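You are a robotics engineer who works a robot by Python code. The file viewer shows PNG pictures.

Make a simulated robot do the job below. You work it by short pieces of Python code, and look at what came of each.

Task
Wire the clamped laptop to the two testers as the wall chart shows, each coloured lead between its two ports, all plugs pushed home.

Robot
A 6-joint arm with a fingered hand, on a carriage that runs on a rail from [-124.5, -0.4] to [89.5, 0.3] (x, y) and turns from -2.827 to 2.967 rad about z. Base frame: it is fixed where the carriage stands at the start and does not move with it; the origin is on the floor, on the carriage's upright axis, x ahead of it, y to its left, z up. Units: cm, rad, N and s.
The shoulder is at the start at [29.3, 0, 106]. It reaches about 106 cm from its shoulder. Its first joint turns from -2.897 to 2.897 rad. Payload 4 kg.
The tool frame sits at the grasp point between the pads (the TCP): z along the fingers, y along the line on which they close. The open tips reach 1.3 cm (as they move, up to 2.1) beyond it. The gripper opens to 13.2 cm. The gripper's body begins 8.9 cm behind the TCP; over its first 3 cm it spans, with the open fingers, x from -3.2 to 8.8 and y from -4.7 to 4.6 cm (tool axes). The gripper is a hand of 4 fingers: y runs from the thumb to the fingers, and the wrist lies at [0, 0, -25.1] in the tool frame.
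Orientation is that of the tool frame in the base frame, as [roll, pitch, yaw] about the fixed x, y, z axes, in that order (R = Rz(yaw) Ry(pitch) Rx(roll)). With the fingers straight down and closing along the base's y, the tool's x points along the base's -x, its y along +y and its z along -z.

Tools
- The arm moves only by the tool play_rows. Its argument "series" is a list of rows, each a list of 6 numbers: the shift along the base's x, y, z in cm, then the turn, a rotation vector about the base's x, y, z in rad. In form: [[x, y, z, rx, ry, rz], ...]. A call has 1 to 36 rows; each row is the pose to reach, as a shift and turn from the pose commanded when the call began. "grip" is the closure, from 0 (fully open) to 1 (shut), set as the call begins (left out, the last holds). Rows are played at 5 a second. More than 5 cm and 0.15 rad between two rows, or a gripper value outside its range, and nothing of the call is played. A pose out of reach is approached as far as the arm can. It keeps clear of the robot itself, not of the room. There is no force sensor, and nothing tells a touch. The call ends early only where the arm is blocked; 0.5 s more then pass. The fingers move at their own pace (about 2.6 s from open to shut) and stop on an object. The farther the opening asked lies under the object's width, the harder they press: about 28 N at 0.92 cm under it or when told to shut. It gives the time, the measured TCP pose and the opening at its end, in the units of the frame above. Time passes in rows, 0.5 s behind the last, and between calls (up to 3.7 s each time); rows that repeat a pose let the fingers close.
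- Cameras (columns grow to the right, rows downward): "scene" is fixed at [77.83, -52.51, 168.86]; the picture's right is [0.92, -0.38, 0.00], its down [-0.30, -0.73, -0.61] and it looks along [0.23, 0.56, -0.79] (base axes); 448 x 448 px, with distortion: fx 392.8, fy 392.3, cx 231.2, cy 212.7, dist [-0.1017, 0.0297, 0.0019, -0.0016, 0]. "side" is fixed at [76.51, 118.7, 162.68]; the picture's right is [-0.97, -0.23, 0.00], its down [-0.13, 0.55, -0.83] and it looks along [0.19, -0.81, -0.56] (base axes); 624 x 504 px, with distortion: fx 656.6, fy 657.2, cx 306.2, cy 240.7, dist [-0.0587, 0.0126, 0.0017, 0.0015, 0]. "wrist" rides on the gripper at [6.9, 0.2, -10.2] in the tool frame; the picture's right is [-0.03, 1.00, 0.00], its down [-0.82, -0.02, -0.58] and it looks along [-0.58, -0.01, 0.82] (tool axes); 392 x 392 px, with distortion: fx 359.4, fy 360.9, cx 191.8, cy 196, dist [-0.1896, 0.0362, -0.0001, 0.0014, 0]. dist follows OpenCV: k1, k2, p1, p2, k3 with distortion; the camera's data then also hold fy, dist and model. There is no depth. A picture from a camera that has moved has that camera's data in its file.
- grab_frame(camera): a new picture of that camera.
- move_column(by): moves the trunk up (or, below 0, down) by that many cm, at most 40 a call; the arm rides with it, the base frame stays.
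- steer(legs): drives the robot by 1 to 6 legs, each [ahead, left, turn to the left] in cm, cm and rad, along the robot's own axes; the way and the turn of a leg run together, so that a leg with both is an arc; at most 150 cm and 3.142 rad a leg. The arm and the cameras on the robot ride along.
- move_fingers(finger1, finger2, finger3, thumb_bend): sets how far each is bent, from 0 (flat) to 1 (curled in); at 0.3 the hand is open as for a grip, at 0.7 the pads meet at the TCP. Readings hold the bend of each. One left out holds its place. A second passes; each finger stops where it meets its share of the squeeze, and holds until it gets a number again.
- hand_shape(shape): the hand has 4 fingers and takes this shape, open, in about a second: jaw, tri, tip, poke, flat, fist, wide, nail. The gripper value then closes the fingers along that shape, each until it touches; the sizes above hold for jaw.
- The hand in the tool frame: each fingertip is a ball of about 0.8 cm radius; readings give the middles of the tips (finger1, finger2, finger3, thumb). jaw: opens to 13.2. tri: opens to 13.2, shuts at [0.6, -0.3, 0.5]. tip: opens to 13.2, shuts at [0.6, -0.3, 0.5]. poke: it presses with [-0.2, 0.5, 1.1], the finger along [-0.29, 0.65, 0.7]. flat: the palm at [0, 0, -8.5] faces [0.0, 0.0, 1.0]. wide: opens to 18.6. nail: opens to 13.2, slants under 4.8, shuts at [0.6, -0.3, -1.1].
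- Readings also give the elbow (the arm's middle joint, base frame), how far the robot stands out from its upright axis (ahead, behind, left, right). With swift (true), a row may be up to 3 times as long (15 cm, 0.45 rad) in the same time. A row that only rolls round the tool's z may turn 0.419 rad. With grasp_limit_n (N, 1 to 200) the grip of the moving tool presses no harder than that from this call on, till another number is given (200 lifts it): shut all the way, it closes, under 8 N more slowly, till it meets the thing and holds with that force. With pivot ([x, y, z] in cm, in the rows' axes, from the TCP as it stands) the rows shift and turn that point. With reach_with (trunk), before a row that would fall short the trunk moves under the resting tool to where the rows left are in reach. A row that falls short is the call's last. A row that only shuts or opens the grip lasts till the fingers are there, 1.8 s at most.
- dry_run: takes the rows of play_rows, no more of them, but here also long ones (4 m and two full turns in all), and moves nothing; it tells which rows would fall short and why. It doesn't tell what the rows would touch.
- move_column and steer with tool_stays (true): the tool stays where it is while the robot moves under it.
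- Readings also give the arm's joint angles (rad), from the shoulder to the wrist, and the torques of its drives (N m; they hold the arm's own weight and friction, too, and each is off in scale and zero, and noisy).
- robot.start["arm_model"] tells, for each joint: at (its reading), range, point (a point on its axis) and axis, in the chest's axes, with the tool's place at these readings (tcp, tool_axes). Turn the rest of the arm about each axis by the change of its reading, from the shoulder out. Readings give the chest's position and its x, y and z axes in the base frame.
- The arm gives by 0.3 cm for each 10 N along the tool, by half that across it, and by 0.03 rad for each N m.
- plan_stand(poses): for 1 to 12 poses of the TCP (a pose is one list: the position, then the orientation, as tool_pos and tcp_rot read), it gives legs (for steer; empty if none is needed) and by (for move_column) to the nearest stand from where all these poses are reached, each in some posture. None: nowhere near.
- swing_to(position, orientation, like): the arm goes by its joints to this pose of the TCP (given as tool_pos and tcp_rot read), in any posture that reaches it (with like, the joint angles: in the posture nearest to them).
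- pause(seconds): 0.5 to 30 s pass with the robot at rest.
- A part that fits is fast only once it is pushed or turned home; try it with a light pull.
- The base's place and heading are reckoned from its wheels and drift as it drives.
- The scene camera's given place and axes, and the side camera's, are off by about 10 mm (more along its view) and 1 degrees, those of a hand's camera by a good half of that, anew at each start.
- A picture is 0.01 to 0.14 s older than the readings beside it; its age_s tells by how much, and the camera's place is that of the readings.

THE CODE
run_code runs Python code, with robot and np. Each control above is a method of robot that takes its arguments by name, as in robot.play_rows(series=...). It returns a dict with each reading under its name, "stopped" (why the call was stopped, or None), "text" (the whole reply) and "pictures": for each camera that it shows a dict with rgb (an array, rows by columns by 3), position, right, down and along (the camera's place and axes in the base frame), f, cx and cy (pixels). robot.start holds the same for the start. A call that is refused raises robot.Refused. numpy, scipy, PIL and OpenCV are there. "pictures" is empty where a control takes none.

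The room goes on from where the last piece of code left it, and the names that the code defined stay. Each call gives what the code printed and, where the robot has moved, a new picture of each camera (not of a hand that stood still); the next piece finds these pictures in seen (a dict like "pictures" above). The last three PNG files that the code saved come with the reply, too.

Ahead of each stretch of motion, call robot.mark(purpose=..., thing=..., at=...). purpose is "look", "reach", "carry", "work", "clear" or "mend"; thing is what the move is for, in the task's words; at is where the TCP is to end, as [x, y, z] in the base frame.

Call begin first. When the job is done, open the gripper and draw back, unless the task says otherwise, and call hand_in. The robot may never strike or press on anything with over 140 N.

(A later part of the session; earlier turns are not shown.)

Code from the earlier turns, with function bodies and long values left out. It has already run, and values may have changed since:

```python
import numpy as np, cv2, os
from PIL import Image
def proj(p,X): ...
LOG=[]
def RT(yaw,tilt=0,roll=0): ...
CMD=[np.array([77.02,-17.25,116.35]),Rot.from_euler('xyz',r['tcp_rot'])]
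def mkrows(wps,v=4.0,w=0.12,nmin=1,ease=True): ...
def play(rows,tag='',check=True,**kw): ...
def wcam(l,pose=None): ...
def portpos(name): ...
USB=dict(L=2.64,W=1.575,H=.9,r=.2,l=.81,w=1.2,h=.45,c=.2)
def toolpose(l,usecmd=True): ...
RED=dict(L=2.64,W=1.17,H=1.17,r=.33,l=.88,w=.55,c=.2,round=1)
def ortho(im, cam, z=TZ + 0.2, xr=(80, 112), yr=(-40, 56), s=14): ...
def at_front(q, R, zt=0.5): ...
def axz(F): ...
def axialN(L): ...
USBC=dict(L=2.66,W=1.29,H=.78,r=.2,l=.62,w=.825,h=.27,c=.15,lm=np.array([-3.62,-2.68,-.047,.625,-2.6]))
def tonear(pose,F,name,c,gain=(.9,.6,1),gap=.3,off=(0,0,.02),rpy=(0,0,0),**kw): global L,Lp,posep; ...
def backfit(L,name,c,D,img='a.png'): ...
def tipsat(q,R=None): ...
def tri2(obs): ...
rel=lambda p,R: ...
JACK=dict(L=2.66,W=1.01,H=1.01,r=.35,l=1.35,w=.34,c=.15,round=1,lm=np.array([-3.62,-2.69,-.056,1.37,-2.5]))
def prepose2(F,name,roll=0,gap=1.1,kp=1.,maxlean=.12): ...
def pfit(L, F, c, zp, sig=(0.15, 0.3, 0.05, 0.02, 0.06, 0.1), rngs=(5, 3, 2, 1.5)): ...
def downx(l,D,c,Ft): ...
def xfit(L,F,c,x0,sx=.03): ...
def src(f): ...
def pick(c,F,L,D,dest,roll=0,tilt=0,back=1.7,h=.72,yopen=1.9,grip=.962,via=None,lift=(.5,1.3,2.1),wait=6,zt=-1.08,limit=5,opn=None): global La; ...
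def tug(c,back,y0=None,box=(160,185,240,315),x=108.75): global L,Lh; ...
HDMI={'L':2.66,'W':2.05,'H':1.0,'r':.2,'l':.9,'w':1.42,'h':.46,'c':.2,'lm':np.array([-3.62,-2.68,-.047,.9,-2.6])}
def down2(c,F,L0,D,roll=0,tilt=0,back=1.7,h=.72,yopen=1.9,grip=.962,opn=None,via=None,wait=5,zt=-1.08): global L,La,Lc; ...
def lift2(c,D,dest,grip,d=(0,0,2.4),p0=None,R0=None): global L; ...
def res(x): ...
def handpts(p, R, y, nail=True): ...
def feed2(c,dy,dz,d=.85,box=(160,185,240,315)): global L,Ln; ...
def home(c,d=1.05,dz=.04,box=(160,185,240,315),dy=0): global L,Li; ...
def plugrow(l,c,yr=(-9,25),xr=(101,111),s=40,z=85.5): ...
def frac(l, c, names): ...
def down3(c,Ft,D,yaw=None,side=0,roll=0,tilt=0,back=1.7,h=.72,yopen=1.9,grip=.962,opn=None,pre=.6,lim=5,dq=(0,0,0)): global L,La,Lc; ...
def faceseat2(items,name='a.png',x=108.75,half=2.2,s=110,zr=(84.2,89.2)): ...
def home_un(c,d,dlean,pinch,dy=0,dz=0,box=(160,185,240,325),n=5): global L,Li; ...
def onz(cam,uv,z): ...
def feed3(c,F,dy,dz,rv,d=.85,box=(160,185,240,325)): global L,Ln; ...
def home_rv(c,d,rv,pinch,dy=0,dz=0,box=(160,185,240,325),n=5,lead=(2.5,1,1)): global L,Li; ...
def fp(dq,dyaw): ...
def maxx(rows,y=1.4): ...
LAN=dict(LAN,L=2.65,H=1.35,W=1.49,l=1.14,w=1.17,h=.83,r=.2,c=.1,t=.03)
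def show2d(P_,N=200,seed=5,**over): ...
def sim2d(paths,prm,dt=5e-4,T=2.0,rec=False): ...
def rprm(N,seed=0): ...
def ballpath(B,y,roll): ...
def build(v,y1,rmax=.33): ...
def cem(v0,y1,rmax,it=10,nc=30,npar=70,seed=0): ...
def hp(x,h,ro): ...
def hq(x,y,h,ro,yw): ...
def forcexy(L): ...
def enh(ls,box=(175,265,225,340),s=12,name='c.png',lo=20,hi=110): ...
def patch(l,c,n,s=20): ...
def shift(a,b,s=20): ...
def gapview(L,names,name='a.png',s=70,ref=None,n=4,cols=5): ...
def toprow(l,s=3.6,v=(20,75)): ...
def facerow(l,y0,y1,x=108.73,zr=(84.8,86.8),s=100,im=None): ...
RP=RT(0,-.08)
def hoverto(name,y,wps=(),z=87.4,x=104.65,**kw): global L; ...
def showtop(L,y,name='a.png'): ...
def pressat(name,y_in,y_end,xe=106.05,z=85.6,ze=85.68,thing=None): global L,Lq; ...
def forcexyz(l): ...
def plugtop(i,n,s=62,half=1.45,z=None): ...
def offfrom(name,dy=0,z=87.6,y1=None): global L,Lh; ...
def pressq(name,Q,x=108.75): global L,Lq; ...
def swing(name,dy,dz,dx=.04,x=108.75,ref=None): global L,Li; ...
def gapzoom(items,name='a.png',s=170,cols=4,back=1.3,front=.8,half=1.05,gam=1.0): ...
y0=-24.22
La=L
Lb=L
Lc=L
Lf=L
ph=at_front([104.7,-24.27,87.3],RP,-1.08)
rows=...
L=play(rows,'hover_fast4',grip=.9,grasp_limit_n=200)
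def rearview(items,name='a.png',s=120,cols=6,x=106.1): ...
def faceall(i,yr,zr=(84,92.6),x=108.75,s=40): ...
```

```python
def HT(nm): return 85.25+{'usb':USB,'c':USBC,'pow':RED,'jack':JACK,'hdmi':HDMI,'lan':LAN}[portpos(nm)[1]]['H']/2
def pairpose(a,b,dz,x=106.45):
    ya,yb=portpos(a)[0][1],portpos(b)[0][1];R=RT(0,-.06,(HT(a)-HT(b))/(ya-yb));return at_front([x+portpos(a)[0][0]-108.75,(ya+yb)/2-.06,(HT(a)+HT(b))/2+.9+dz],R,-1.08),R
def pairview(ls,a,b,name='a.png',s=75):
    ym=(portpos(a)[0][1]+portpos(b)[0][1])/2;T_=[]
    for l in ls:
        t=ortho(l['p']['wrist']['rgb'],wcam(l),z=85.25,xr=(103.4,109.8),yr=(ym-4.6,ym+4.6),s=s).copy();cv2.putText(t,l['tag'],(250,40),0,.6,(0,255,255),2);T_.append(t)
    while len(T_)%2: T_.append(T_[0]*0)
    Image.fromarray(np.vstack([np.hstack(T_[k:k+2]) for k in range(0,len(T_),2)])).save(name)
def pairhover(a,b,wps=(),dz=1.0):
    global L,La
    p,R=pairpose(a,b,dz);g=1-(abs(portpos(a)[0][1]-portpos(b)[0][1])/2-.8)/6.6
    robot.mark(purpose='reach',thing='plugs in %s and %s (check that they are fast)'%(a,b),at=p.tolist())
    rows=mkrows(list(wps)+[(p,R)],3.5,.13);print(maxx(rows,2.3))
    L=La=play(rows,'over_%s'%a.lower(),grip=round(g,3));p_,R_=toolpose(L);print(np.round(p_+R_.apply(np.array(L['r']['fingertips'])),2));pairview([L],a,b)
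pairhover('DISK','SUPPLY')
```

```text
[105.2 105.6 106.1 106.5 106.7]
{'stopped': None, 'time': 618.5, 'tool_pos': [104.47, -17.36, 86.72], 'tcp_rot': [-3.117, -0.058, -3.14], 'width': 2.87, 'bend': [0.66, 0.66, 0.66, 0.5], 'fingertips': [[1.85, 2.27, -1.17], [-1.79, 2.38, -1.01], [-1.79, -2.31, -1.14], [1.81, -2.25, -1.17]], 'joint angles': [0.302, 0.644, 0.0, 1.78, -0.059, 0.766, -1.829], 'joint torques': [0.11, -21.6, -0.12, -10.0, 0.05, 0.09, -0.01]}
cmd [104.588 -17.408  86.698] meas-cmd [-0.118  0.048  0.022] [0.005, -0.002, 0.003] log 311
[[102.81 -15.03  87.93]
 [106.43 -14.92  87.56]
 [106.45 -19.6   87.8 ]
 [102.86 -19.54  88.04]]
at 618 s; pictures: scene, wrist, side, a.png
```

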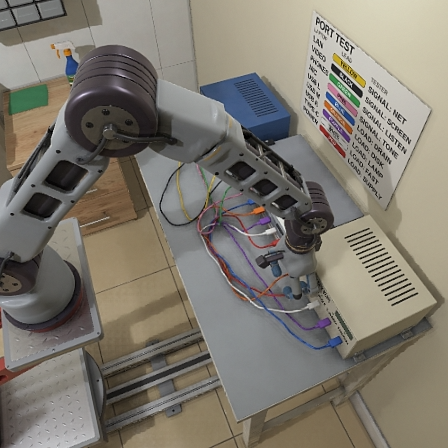

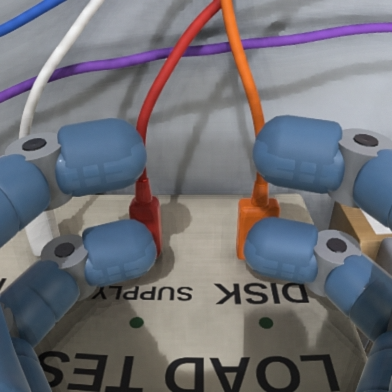

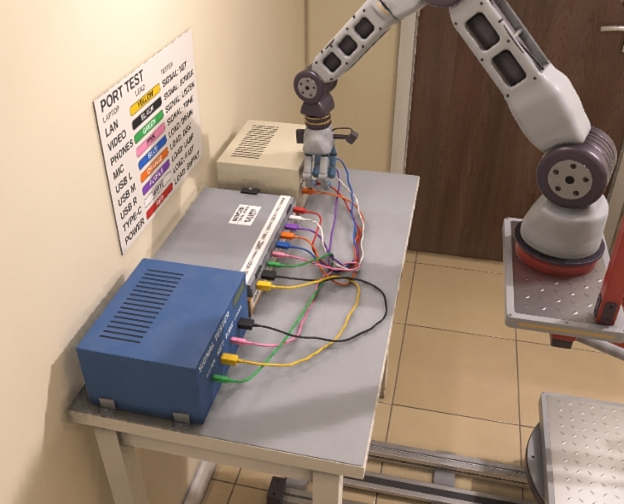

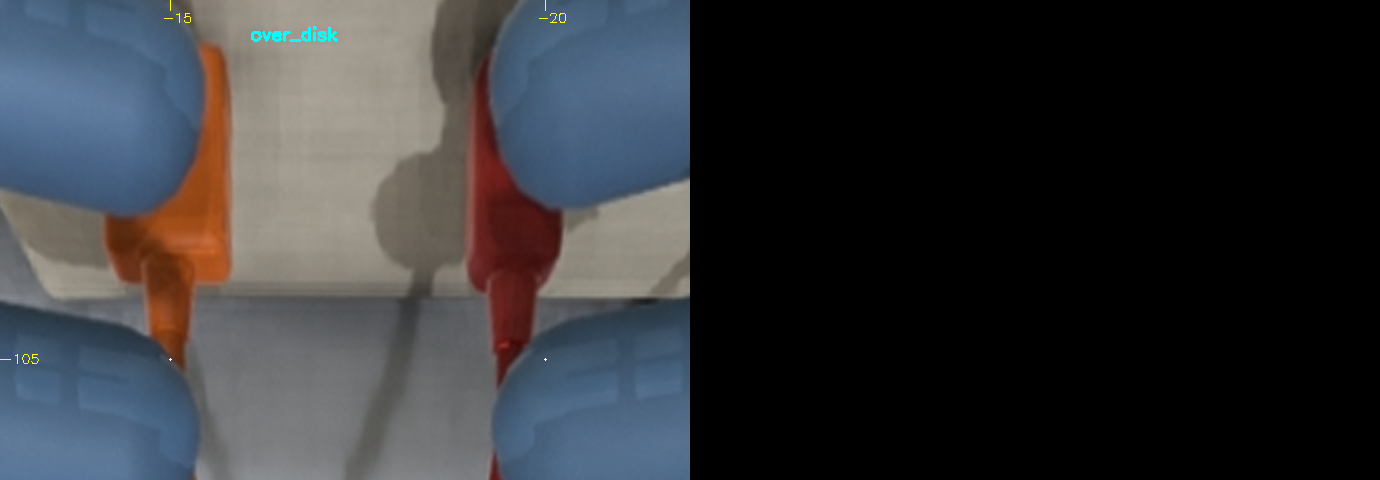

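```python
def pairtouch(a,b,d=1.3,dy=0):
    global L,Lb
    robot.mark(purpose='work',thing='plugs in %s and %s (check that they are fast)'%(a,b),at=(CMD[0]+[0,dy,-d]).tolist())
    L=Lb=play([[0,dy,-d*.65,0,0,0],[0,dy,-d,0,0,0]],'touch_%s'%a.lower());p_,R_=toolpose(L);print(np.round(p_+R_.apply(np.array(L['r']['fingertips'])),2),np.round(np.array(L['r']['joint torques'])-La['r']['joint torques'],2));pairview([La,L],a,b)
pairtouch('DISK','SUPPLY',1.32,-.03)
```

```text
{'stopped': None, 'time': 619.1, 'tool_pos': [104.65, -17.28, 85.35], 'tcp_rot': [-3.117, -0.058, -3.14], 'width': 2.89, 'bend': [0.66, 0.66, 0.66, 0.5], 'fingertips': [[1.85, 2.27, -1.17], [-1.86, 2.1, -1.03], [-1.79, -2.31, -1.14], [1.81, -2.25, -1.17]], 'joint angles': [0.302, 0.665, 0.0, 1.784, -0.059, 0.744, -1.829], 'joint torques': [0.06, -21.15, -0.34, -9.03, 0.06, -0.09, -0.03]}
cmd [104.588 -17.438  85.378] meas-cmd [ 0.062  0.158 -0.028] [0.005, -0.002, 0.003] log 312
[[102.82 -14.95  86.64]
 [106.52 -15.12  86.29]
 [106.46 -19.53  86.51]
 [102.87 -19.47  86.75]] [-0.05  0.45 -0.22  0.97  0.01 -0.18 -0.02]
at 619 s; pictures: scene, wrist, side, a.png
```

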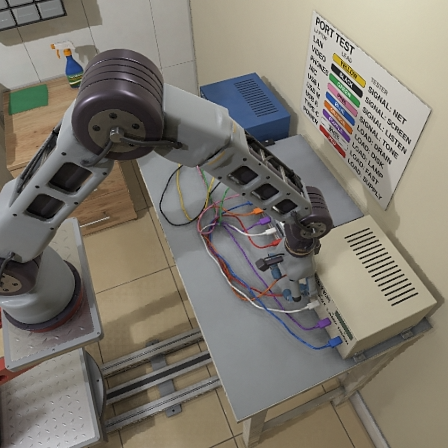

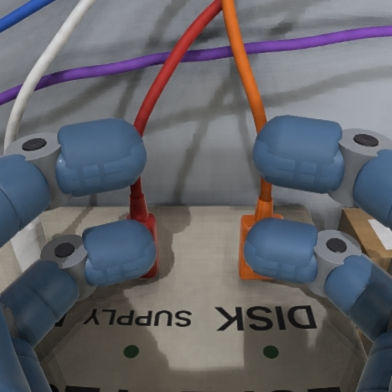

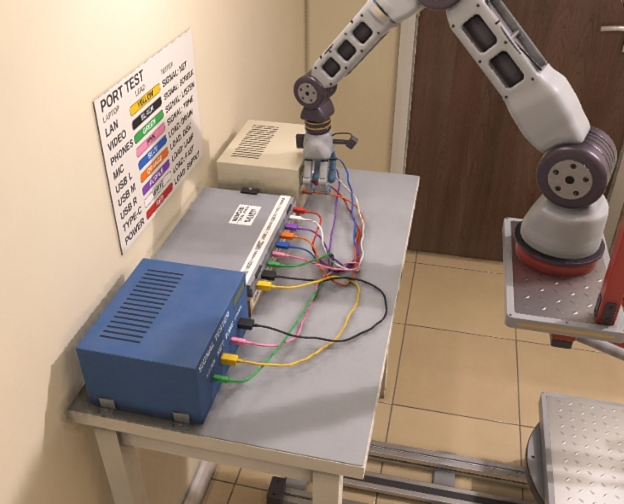

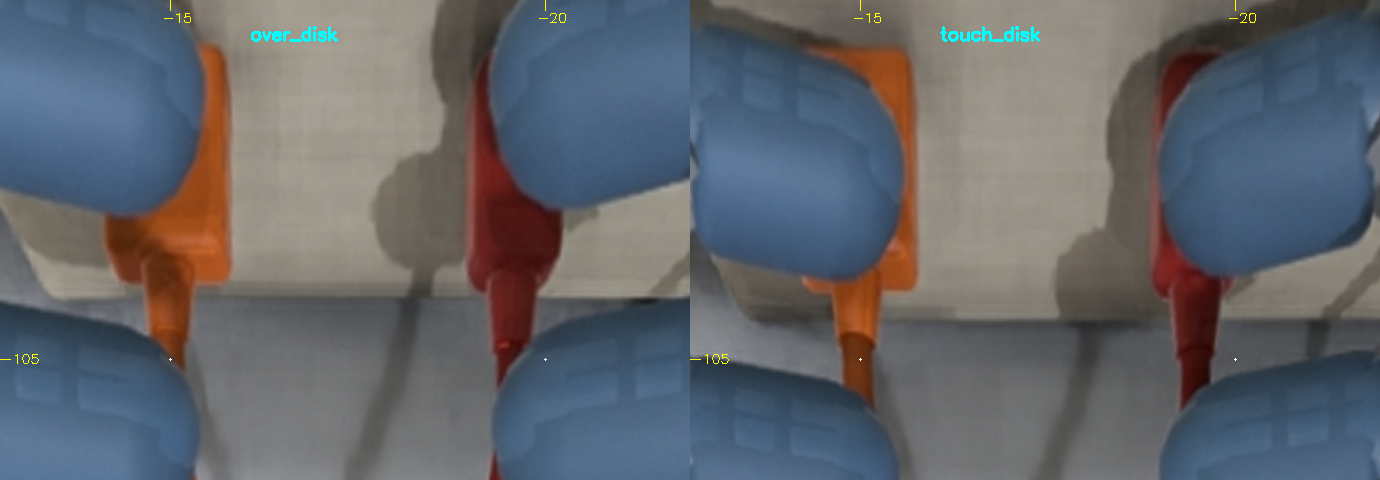

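```python
Lb0=L;L=Lb=play([[0,0,-.18,0,0,0]],'touch_disk2');p_,R_=toolpose(L);print(np.round(p_+R_.apply(np.array(L['r']['fingertips'])),2),np.round(np.array(L['r']['joint torques'])-La['r']['joint torques'],2));pairview([La,Lb0,L],'DISK','SUPPLY')
```

```text
{'stopped': None, 'time': 619.6, 'tool_pos': [104.68, -17.45, 85.3], 'tcp_rot': [-3.117, -0.056, -3.14], 'width': 2.97, 'bend': [0.66, 0.66, 0.66, 0.51], 'fingertips': [[1.85, 2.27, -1.17], [-1.74, 2.31, -1.1], [-1.79, -2.31, -1.14], [1.81, -2.25, -1.17]], 'joint angles': [0.304, 0.665, 0.0, 1.785, -0.059, 0.738, -1.829], 'joint torques': [-0.52, -19.24, -0.16, -8.3, 0.14, -0.17, -0.02]}
cmd [104.588 -17.438  85.198] meas-cmd [ 0.092 -0.012  0.102] [0.005, -0.004, 0.003] log 313
[[102.82 -15.1   86.6 ]
 [106.4  -15.07  86.33]
 [106.45 -19.68  86.48]
 [102.86 -19.62  86.7 ]] [-0.63  2.36 -0.04  1.7   0.09 -0.26 -0.01]
at 620 s; pictures: scene, wrist, side, a.png
```

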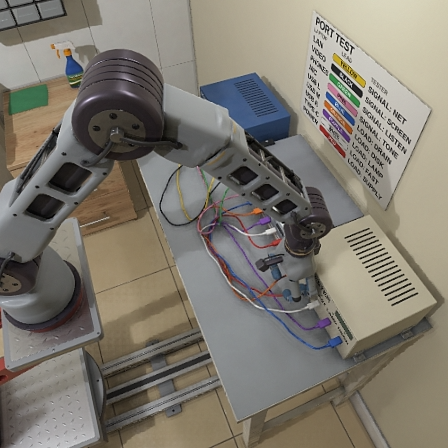

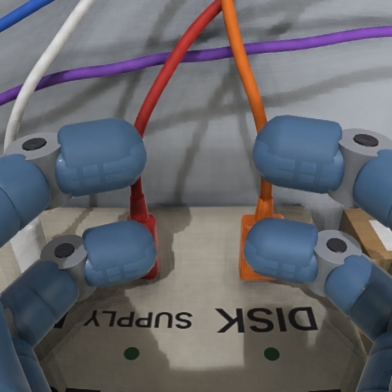

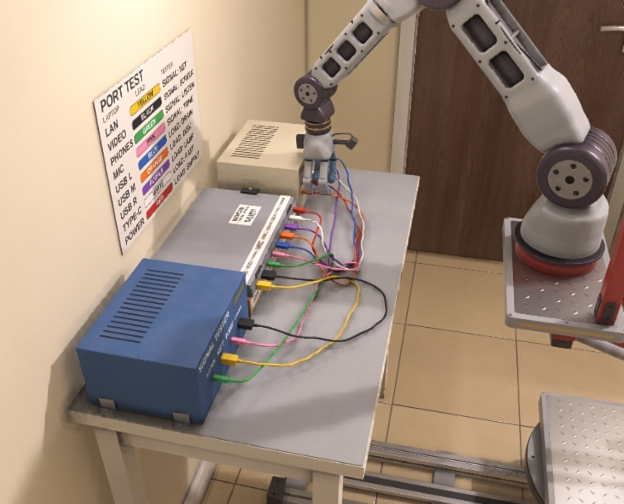

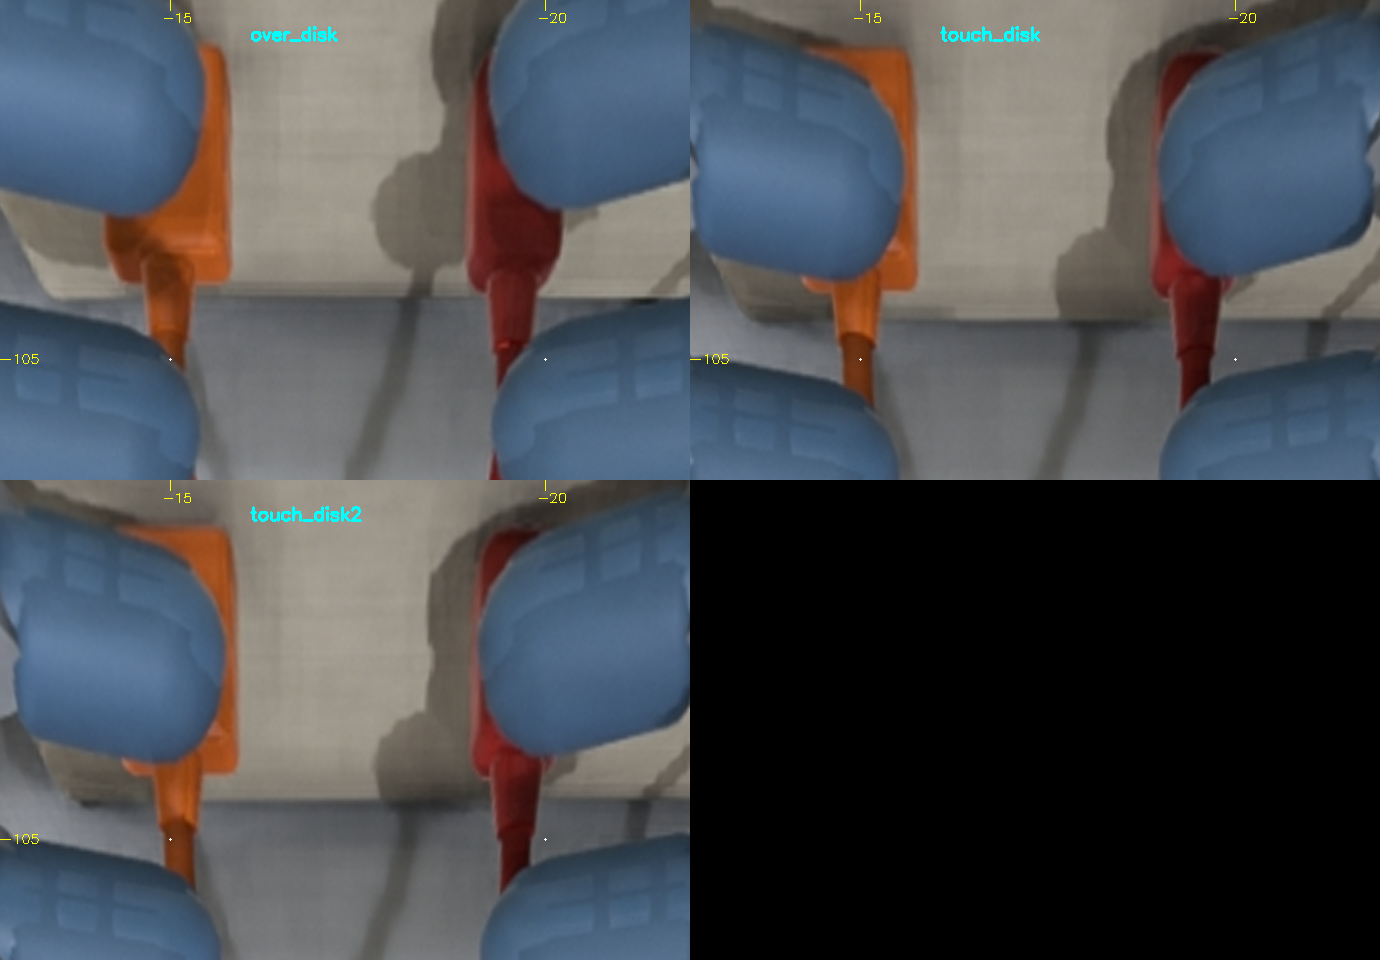

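```python
def pairlift(a,b,d):
    global L,Lc
    robot.mark(purpose='clear',thing='plugs in %s and %s'%(a,b),at=(CMD[0]+[0,0,d]).tolist())
    L=Lc=play([[0,0,d*.4,0,0,0],[0,0,d,0,0,0]],'lift_%s'%a.lower());pairview([La,Lb,L],a,b)
    blink(La,L)
def blink(A,B,name='b.png',box=(100,150,300,330)):
    a=A['p']['wrist']['rgb'].astype(np.float32);b=B['p']['wrist']['rgb'].astype(np.float32)
    x0,y0_,x1,y1=box;f=lambda im:cv2.resize(im[y0_:y1,x0:x1],None,fx=3.5,fy=3.5,interpolation=cv2.INTER_CUBIC)
    Image.fromarray(np.clip(np.hstack([f(a),f(b)]),0,255).astype(np.uint8)).save(name)
pairlift('DISK','SUPPLY',1.52)
```

```text
{'stopped': None, 'time': 620.4, 'tool_pos': [104.49, -17.35, 86.62], 'tcp_rot': [-3.117, -0.058, -3.14], 'width': 2.96, 'bend': [0.66, 0.66, 0.65, 0.51], 'fingertips': [[1.85, 2.27, -1.17], [-1.77, 2.34, -1.06], [-1.79, -2.31, -1.14], [1.81, -2.25, -1.17]], 'joint angles': [0.304, 0.644, 0.0, 1.78, -0.058, 0.766, -1.831], 'joint torques': [0.0, -21.29, 0.07, -10.16, 0.03, 0.05, -0.01]}
cmd [104.588 -17.438  86.718] meas-cmd [-0.098  0.088 -0.098] [0.005, -0.002, 0.003] log 314
at 620 s; pictures: scene, wrist, side, a.png, b.png
```

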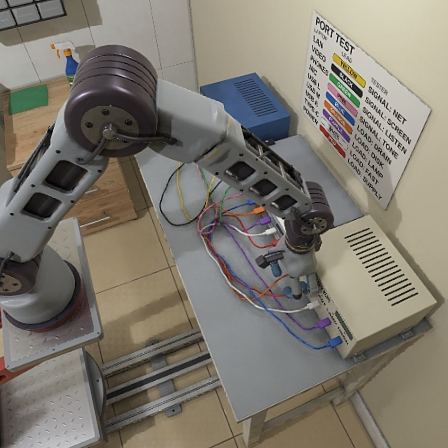

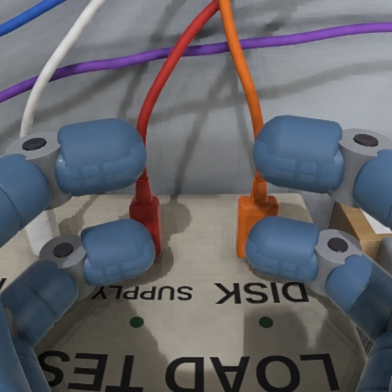

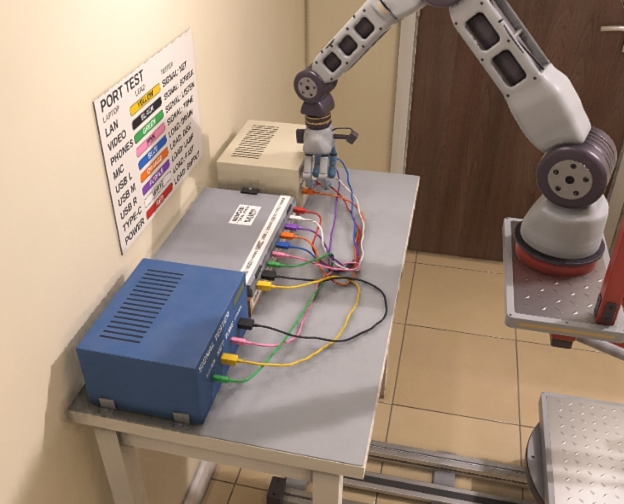

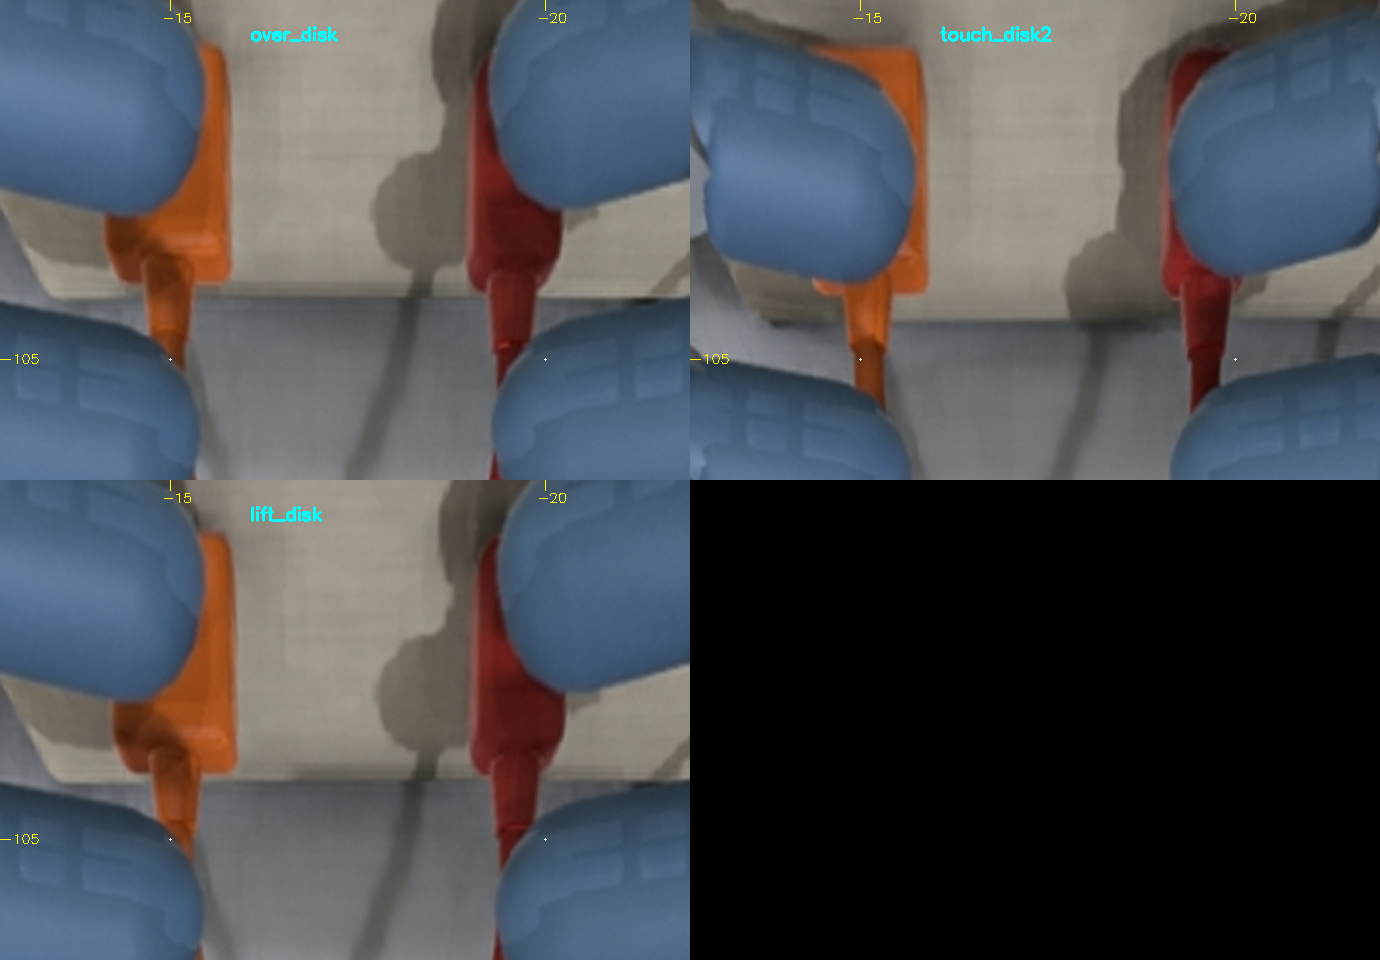

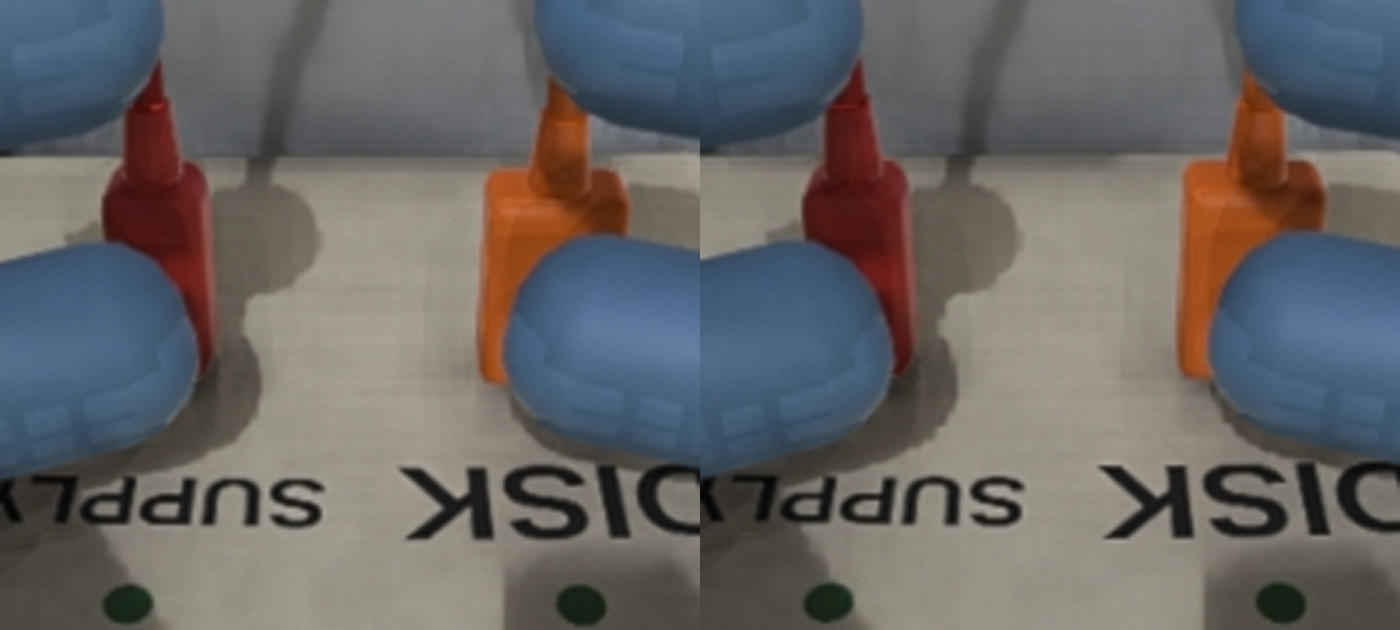

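```python
RG=RT(0,-.07);y0=-15.02
pg=at_front([106.95,y0-.02,85.47],RG,-1.08)
robot.mark(purpose='reach',thing='orange plug in DISK (light pull)',at=pg.tolist())
rows=mkrows([(pg+[-.1,-.25,1.75],RG),(pg+[0,0,1.0],RG),(pg,RG)],1.2,.13,ease=False);print(maxx(rows,1.9))
for r_ in rows: print(np.round(CMD[0]+r_[:3],2),end=' ')
La=L;L=play(rows,'down_disk3',grip=.84);print(forcexy(L));p_,R_=toolpose(L);print(np.round(p_+R_.apply(np.array(L['r']['fingertips'])),2))
showtop(L,y0);faceseat2([(302,y0),(L,y0)],name='b.png',zr=(84.4,88.4))
```

```text
[106.9 107.1 107.2 107.5]
[104.78 -16.19  86.62] [104.95 -15.4   86.35] [105.08 -15.04  85.52] [105.08 -15.04  84.52] {'stopped': None, 'time': 621.6, 'tool_pos': [105.06, -15.06, 84.65], 'tcp_rot': [-3.139, -0.066, -3.141], 'width': 1.99, 'bend': [0.7, 0.7, 0.71, 0.53], 'fingertips': [[1.8, 1.81, -1.14], [-1.86, 1.84, -1.1], [-1.82, -1.59, -1.19], [1.78, -1.79, -1.11]], 'joint angles': [0.267, 0.679, 0.0, 1.782, -0.03, 0.744, -1.815], 'joint torques': [0.15, -19.88, 0.04, -8.7, -0.1, -0.34, 0.0]}
cmd [105.079 -15.04   84.519] meas-cmd [-0.019 -0.02   0.131] [-0.003, -0.004, 0.001] log 315
[ 1.2 -0.6]
[[103.33 -13.11  85.93]
 [106.98 -13.08  85.65]
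 [106.95 -16.51  85.75]
 [103.35 -16.71  85.91]]
tips [106.919 -14.919  85.64 ]
at 622 s; pictures: scene, wrist, side, a.png, b.png
```

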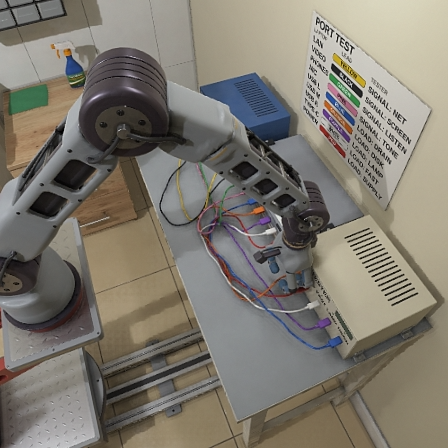

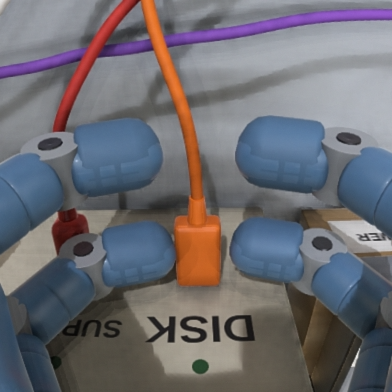

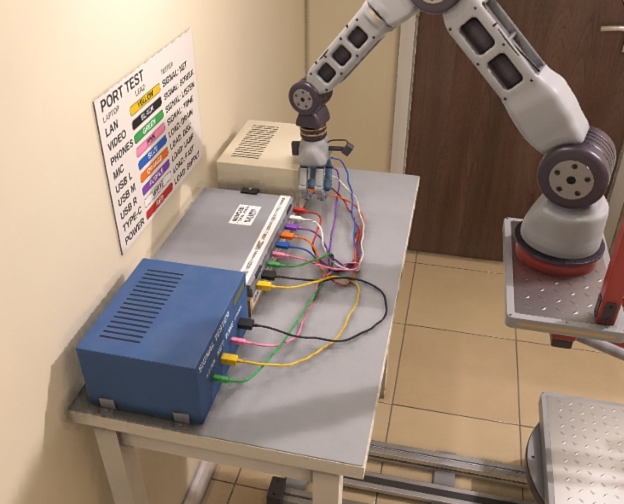

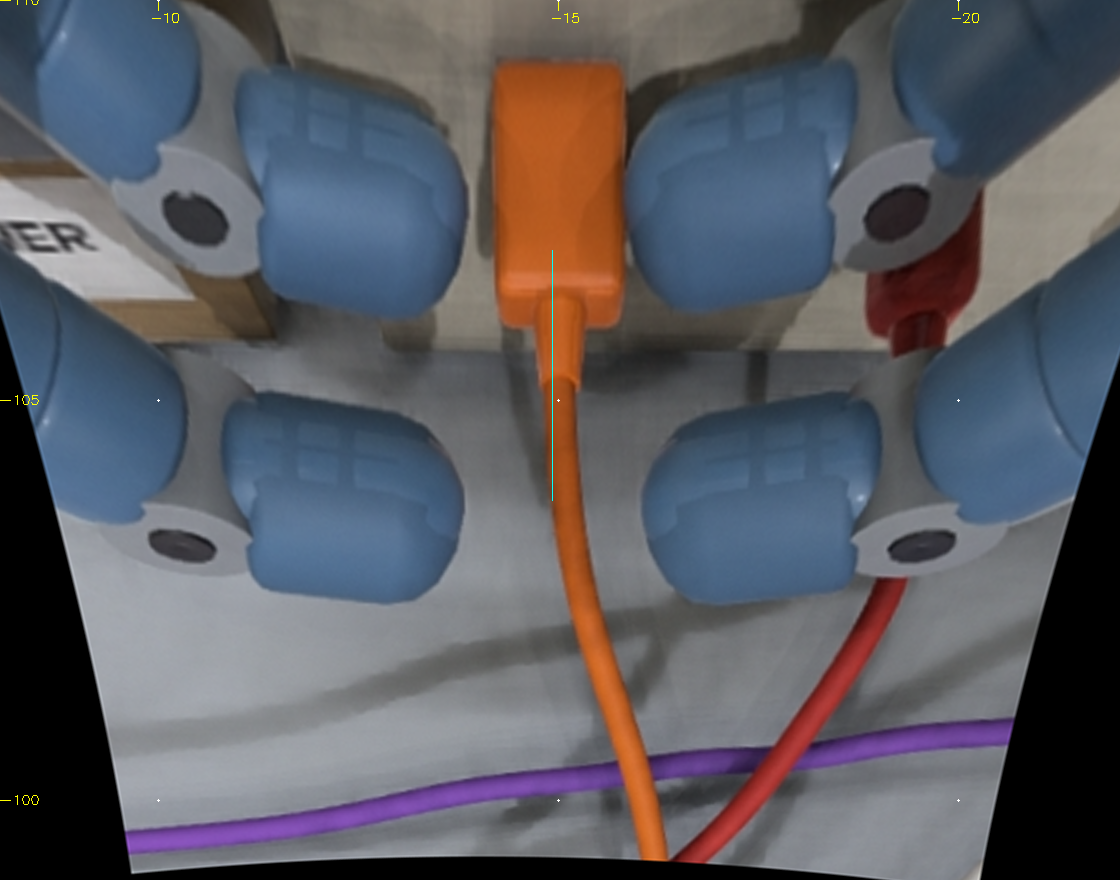

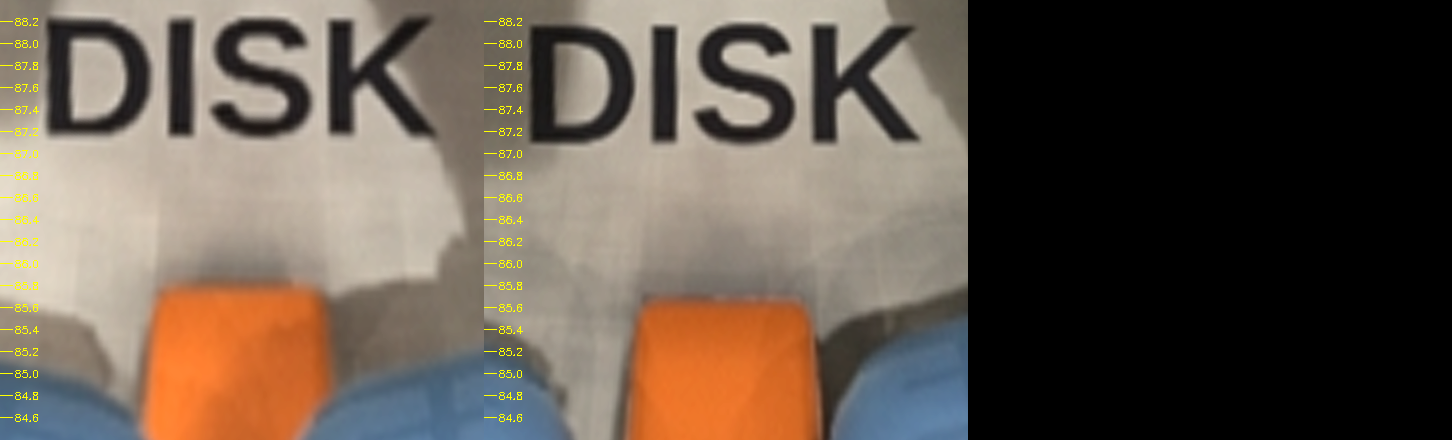

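```python
RG=RT(0,-.07,-.06);pg=at_front([106.95,-15.09,85.56],RG,-1.08)
robot.mark(purpose='work',thing='orange plug in DISK (light pull)',at=(pg+[-.25,0,0]).tolist())
r1=np.r_[pg-CMD[0],(RG*CMD[1].inv()).as_rotvec()]
Lb=L;L=play([r1,r1,r1],'pinch_disk3',grip=.965);print(forcexy(L));p_,R_=toolpose(L);print(np.round(p_+R_.apply(np.array(L['r']['fingertips'])),2))
showtop(L,y0);faceseat2([(302,y0),(Lb,y0),(L,y0)],name='b.png',zr=(84.4,88.4))
```

```text
{'stopped': None, 'time': 622.7, 'tool_pos': [105.13, -15.05, 84.64], 'tcp_rot': [-3.084, -0.072, 3.137], 'width': 0.91, 'bend': [0.78, 0.72, 0.73, 0.9], 'fingertips': [[1.8, 0.38, -1.59], [-1.87, 1.39, -1.16], [-1.79, -1.34, -1.19], [1.86, -0.81, -1.51]], 'joint angles': [0.246, 0.675, 0.0, 1.791, -0.108, 0.731, -1.733], 'joint torques': [0.39, -22.0, -0.18, -10.2, -0.01, 0.06, -0.02]}
cmd [105.079 -15.147  84.61 ] meas-cmd [0.051 0.097 0.03 ] [0.003, 0.002, -0.001] log 316
[-0.4 -0.6]
[[103.4  -14.55  86.39]
 [107.03 -13.58  85.65]
 [106.95 -16.31  85.84]
 [103.33 -15.75  86.38]]
tips [106.953 -14.976  85.655]
at 623 s; pictures: scene, wrist, side, a.png, b.png
```

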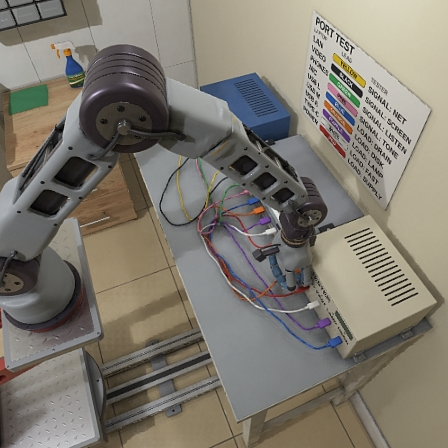

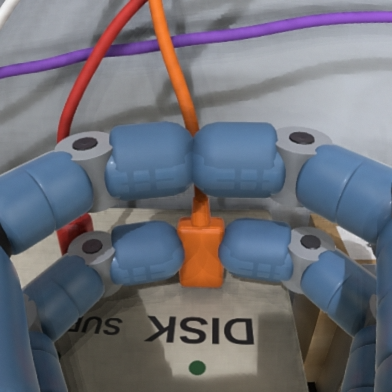

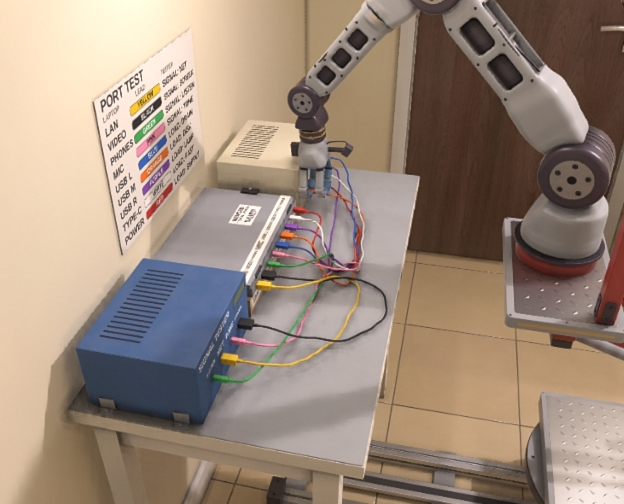

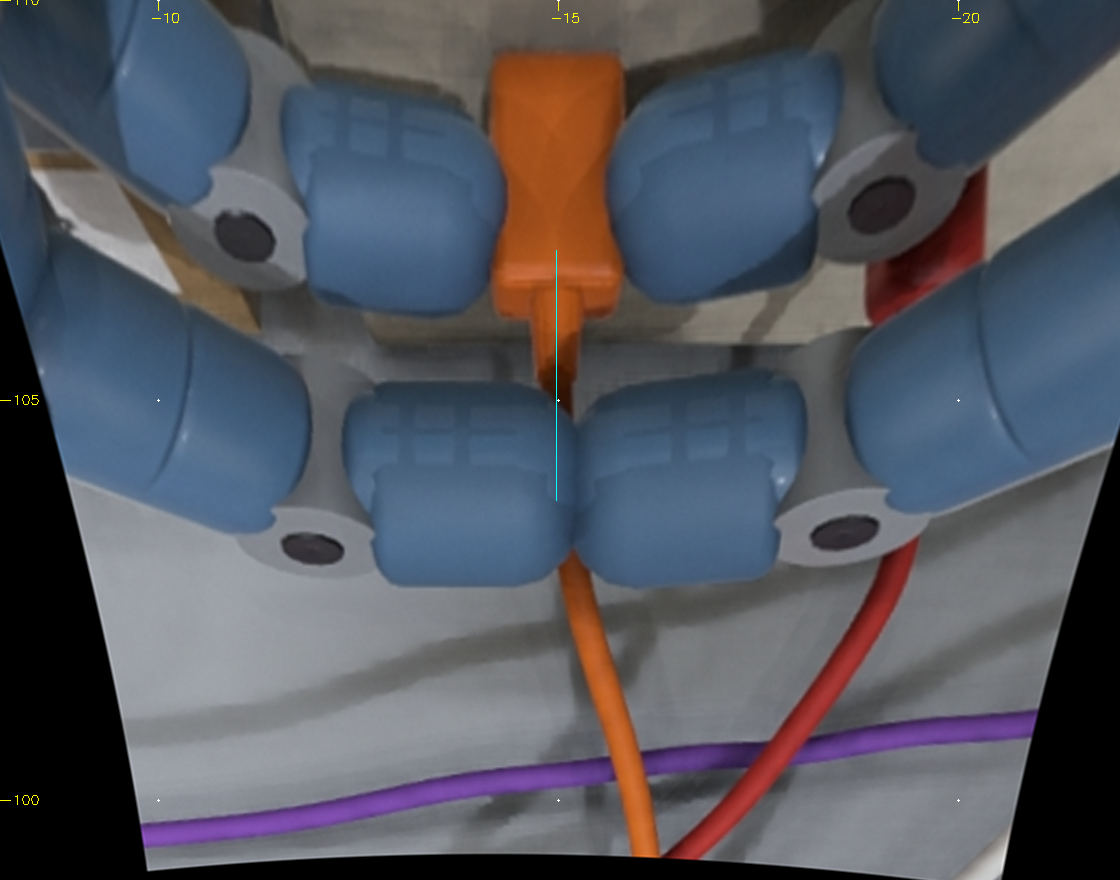

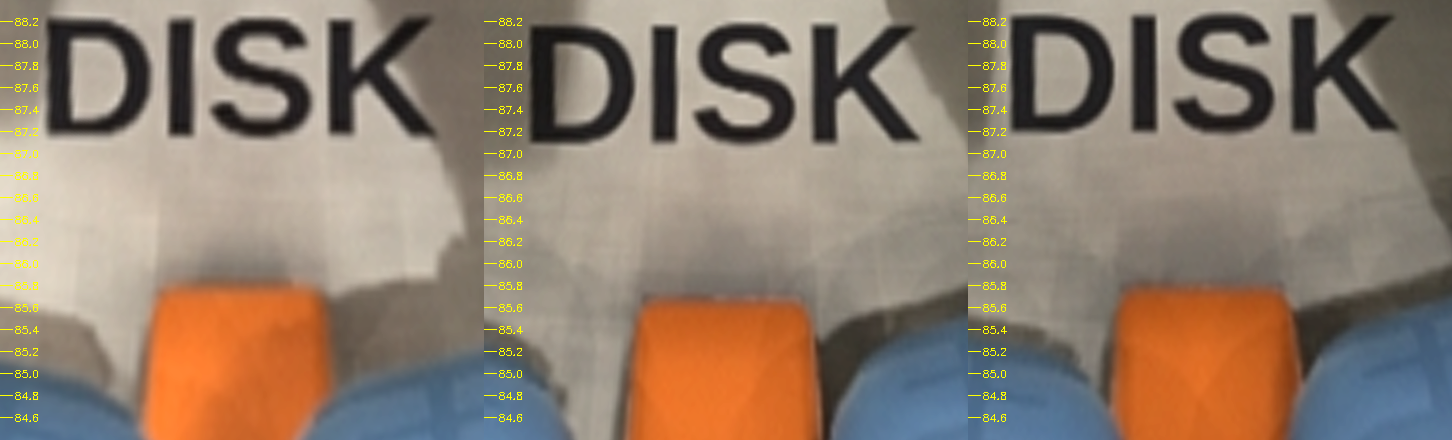

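```python
Lc=L
def pstep(dx,tag='pull_disk3',dz=0,dy=0,n=2,show=True):
    global L
    Lp=L;L=play([[dx*(k+1)/n,dy*(k+1)/n,dz*(k+1)/n,0,0,0] for k in range(n)],tag);p_,R_=toolpose(L);print('F',forcexy(L),'tips',np.round(p_+R_.apply([-1.8,0,-1.08]),2),L['r']['fingertips'])
    if show: faceseat2([(Lc,y0),(Lp,y0),(L,y0)],name='b.png',zr=(84.4,88.4));showtop(L,y0)
pstep(-.25)
```

```text
{'stopped': None, 'time': 623.6, 'tool_pos': [104.98, -15.07, 84.66], 'tcp_rot': [-3.082, -0.067, 3.138], 'width': 0.75, 'bend': [0.77, 0.72, 0.72, 0.9], 'fingertips': [[1.72, 0.53, -1.44], [-1.87, 1.39, -1.16], [-1.79, -1.2, -1.07], [1.8, -0.73, -1.49]], 'joint angles': [0.248, 0.674, 0.0, 1.794, -0.108, 0.728, -1.733], 'joint torques': [0.65, -20.84, -0.33, -6.32, -0.16, 0.84, 0.05]}
cmd [104.829 -15.147  84.61 ] meas-cmd [0.151 0.077 0.05 ] [0.001, -0.003, 0.001] log 317
F [-3.5 -0.3] tips [106.87 -15.05  85.64] [[1.72, 0.53, -1.44], [-1.87, 1.39, -1.16], [-1.79, -1.2, -1.07], [1.8, -0.73, -1.49]]
tips [106.868 -15.051  85.642]
at 624 s; pictures: scene, wrist, side, b.png, a.png
```

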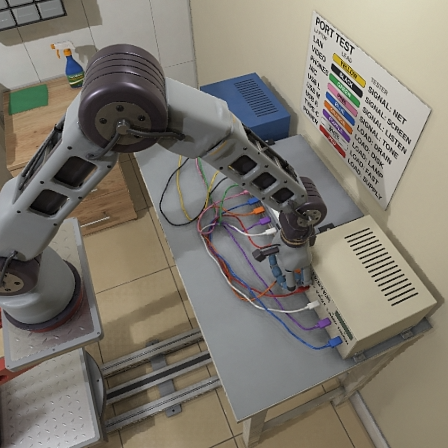

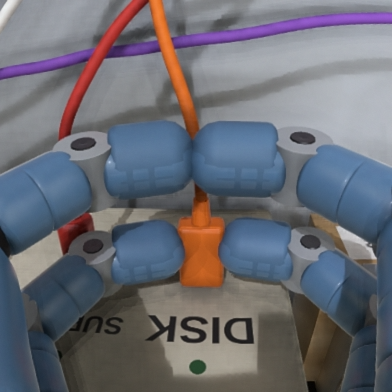

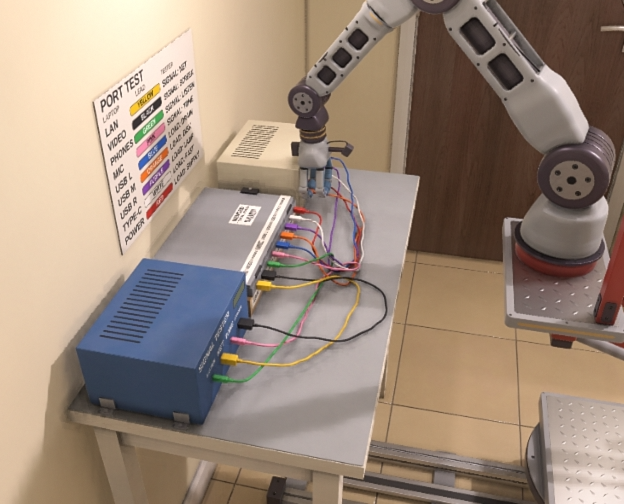

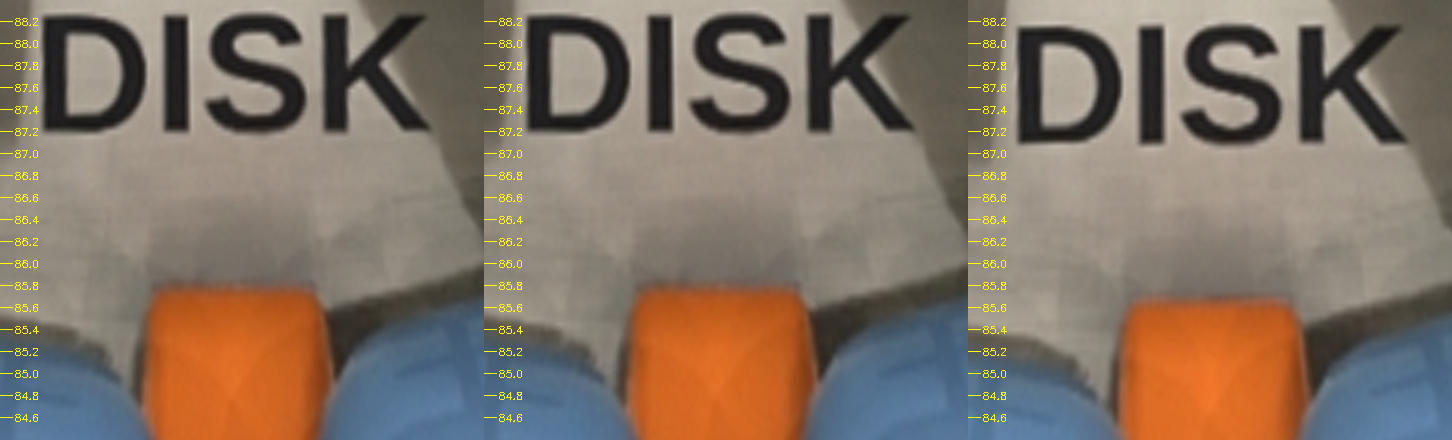

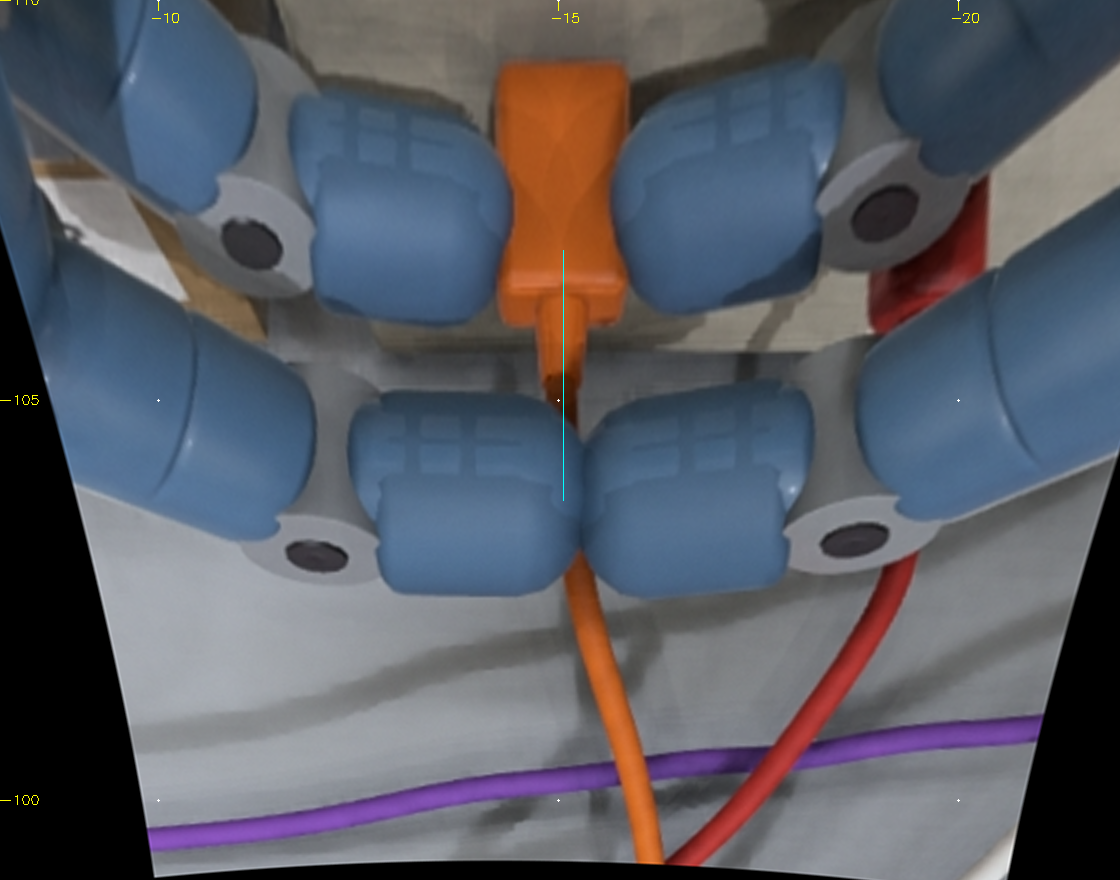

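```python
pstep(-.14,n=1)
```

```text
{'stopped': None, 'time': 624.1, 'tool_pos': [104.93, -15.06, 84.62], 'tcp_rot': [-3.082, -0.067, 3.136], 'width': 0.8, 'bend': [0.77, 0.72, 0.72, 0.9], 'fingertips': [[1.83, 0.38, -1.49], [-1.87, 1.39, -1.16], [-1.79, -1.2, -1.07], [1.88, -0.9, -1.38]], 'joint angles': [0.248, 0.672, 0.0, 1.798, -0.108, 0.724, -1.733], 'joint torques': [0.82, -20.03, -0.1, -5.22, -0.18, 1.41, 0.07]}
cmd [104.689 -15.147  84.61 ] meas-cmd [0.241 0.087 0.01 ] [0.001, -0.003, -0.001] log 318
F [-5.7 -0.1] tips [106.84 -15.    85.64] [[1.83, 0.38, -1.49], [-1.87, 1.39, -1.16], [-1.79, -1.2, -1.07], [1.88, -0.9, -1.38]]
tips [106.838 -15.002  85.644]
at 624 s; pictures: scene, wrist, side, b.png, a.png
```

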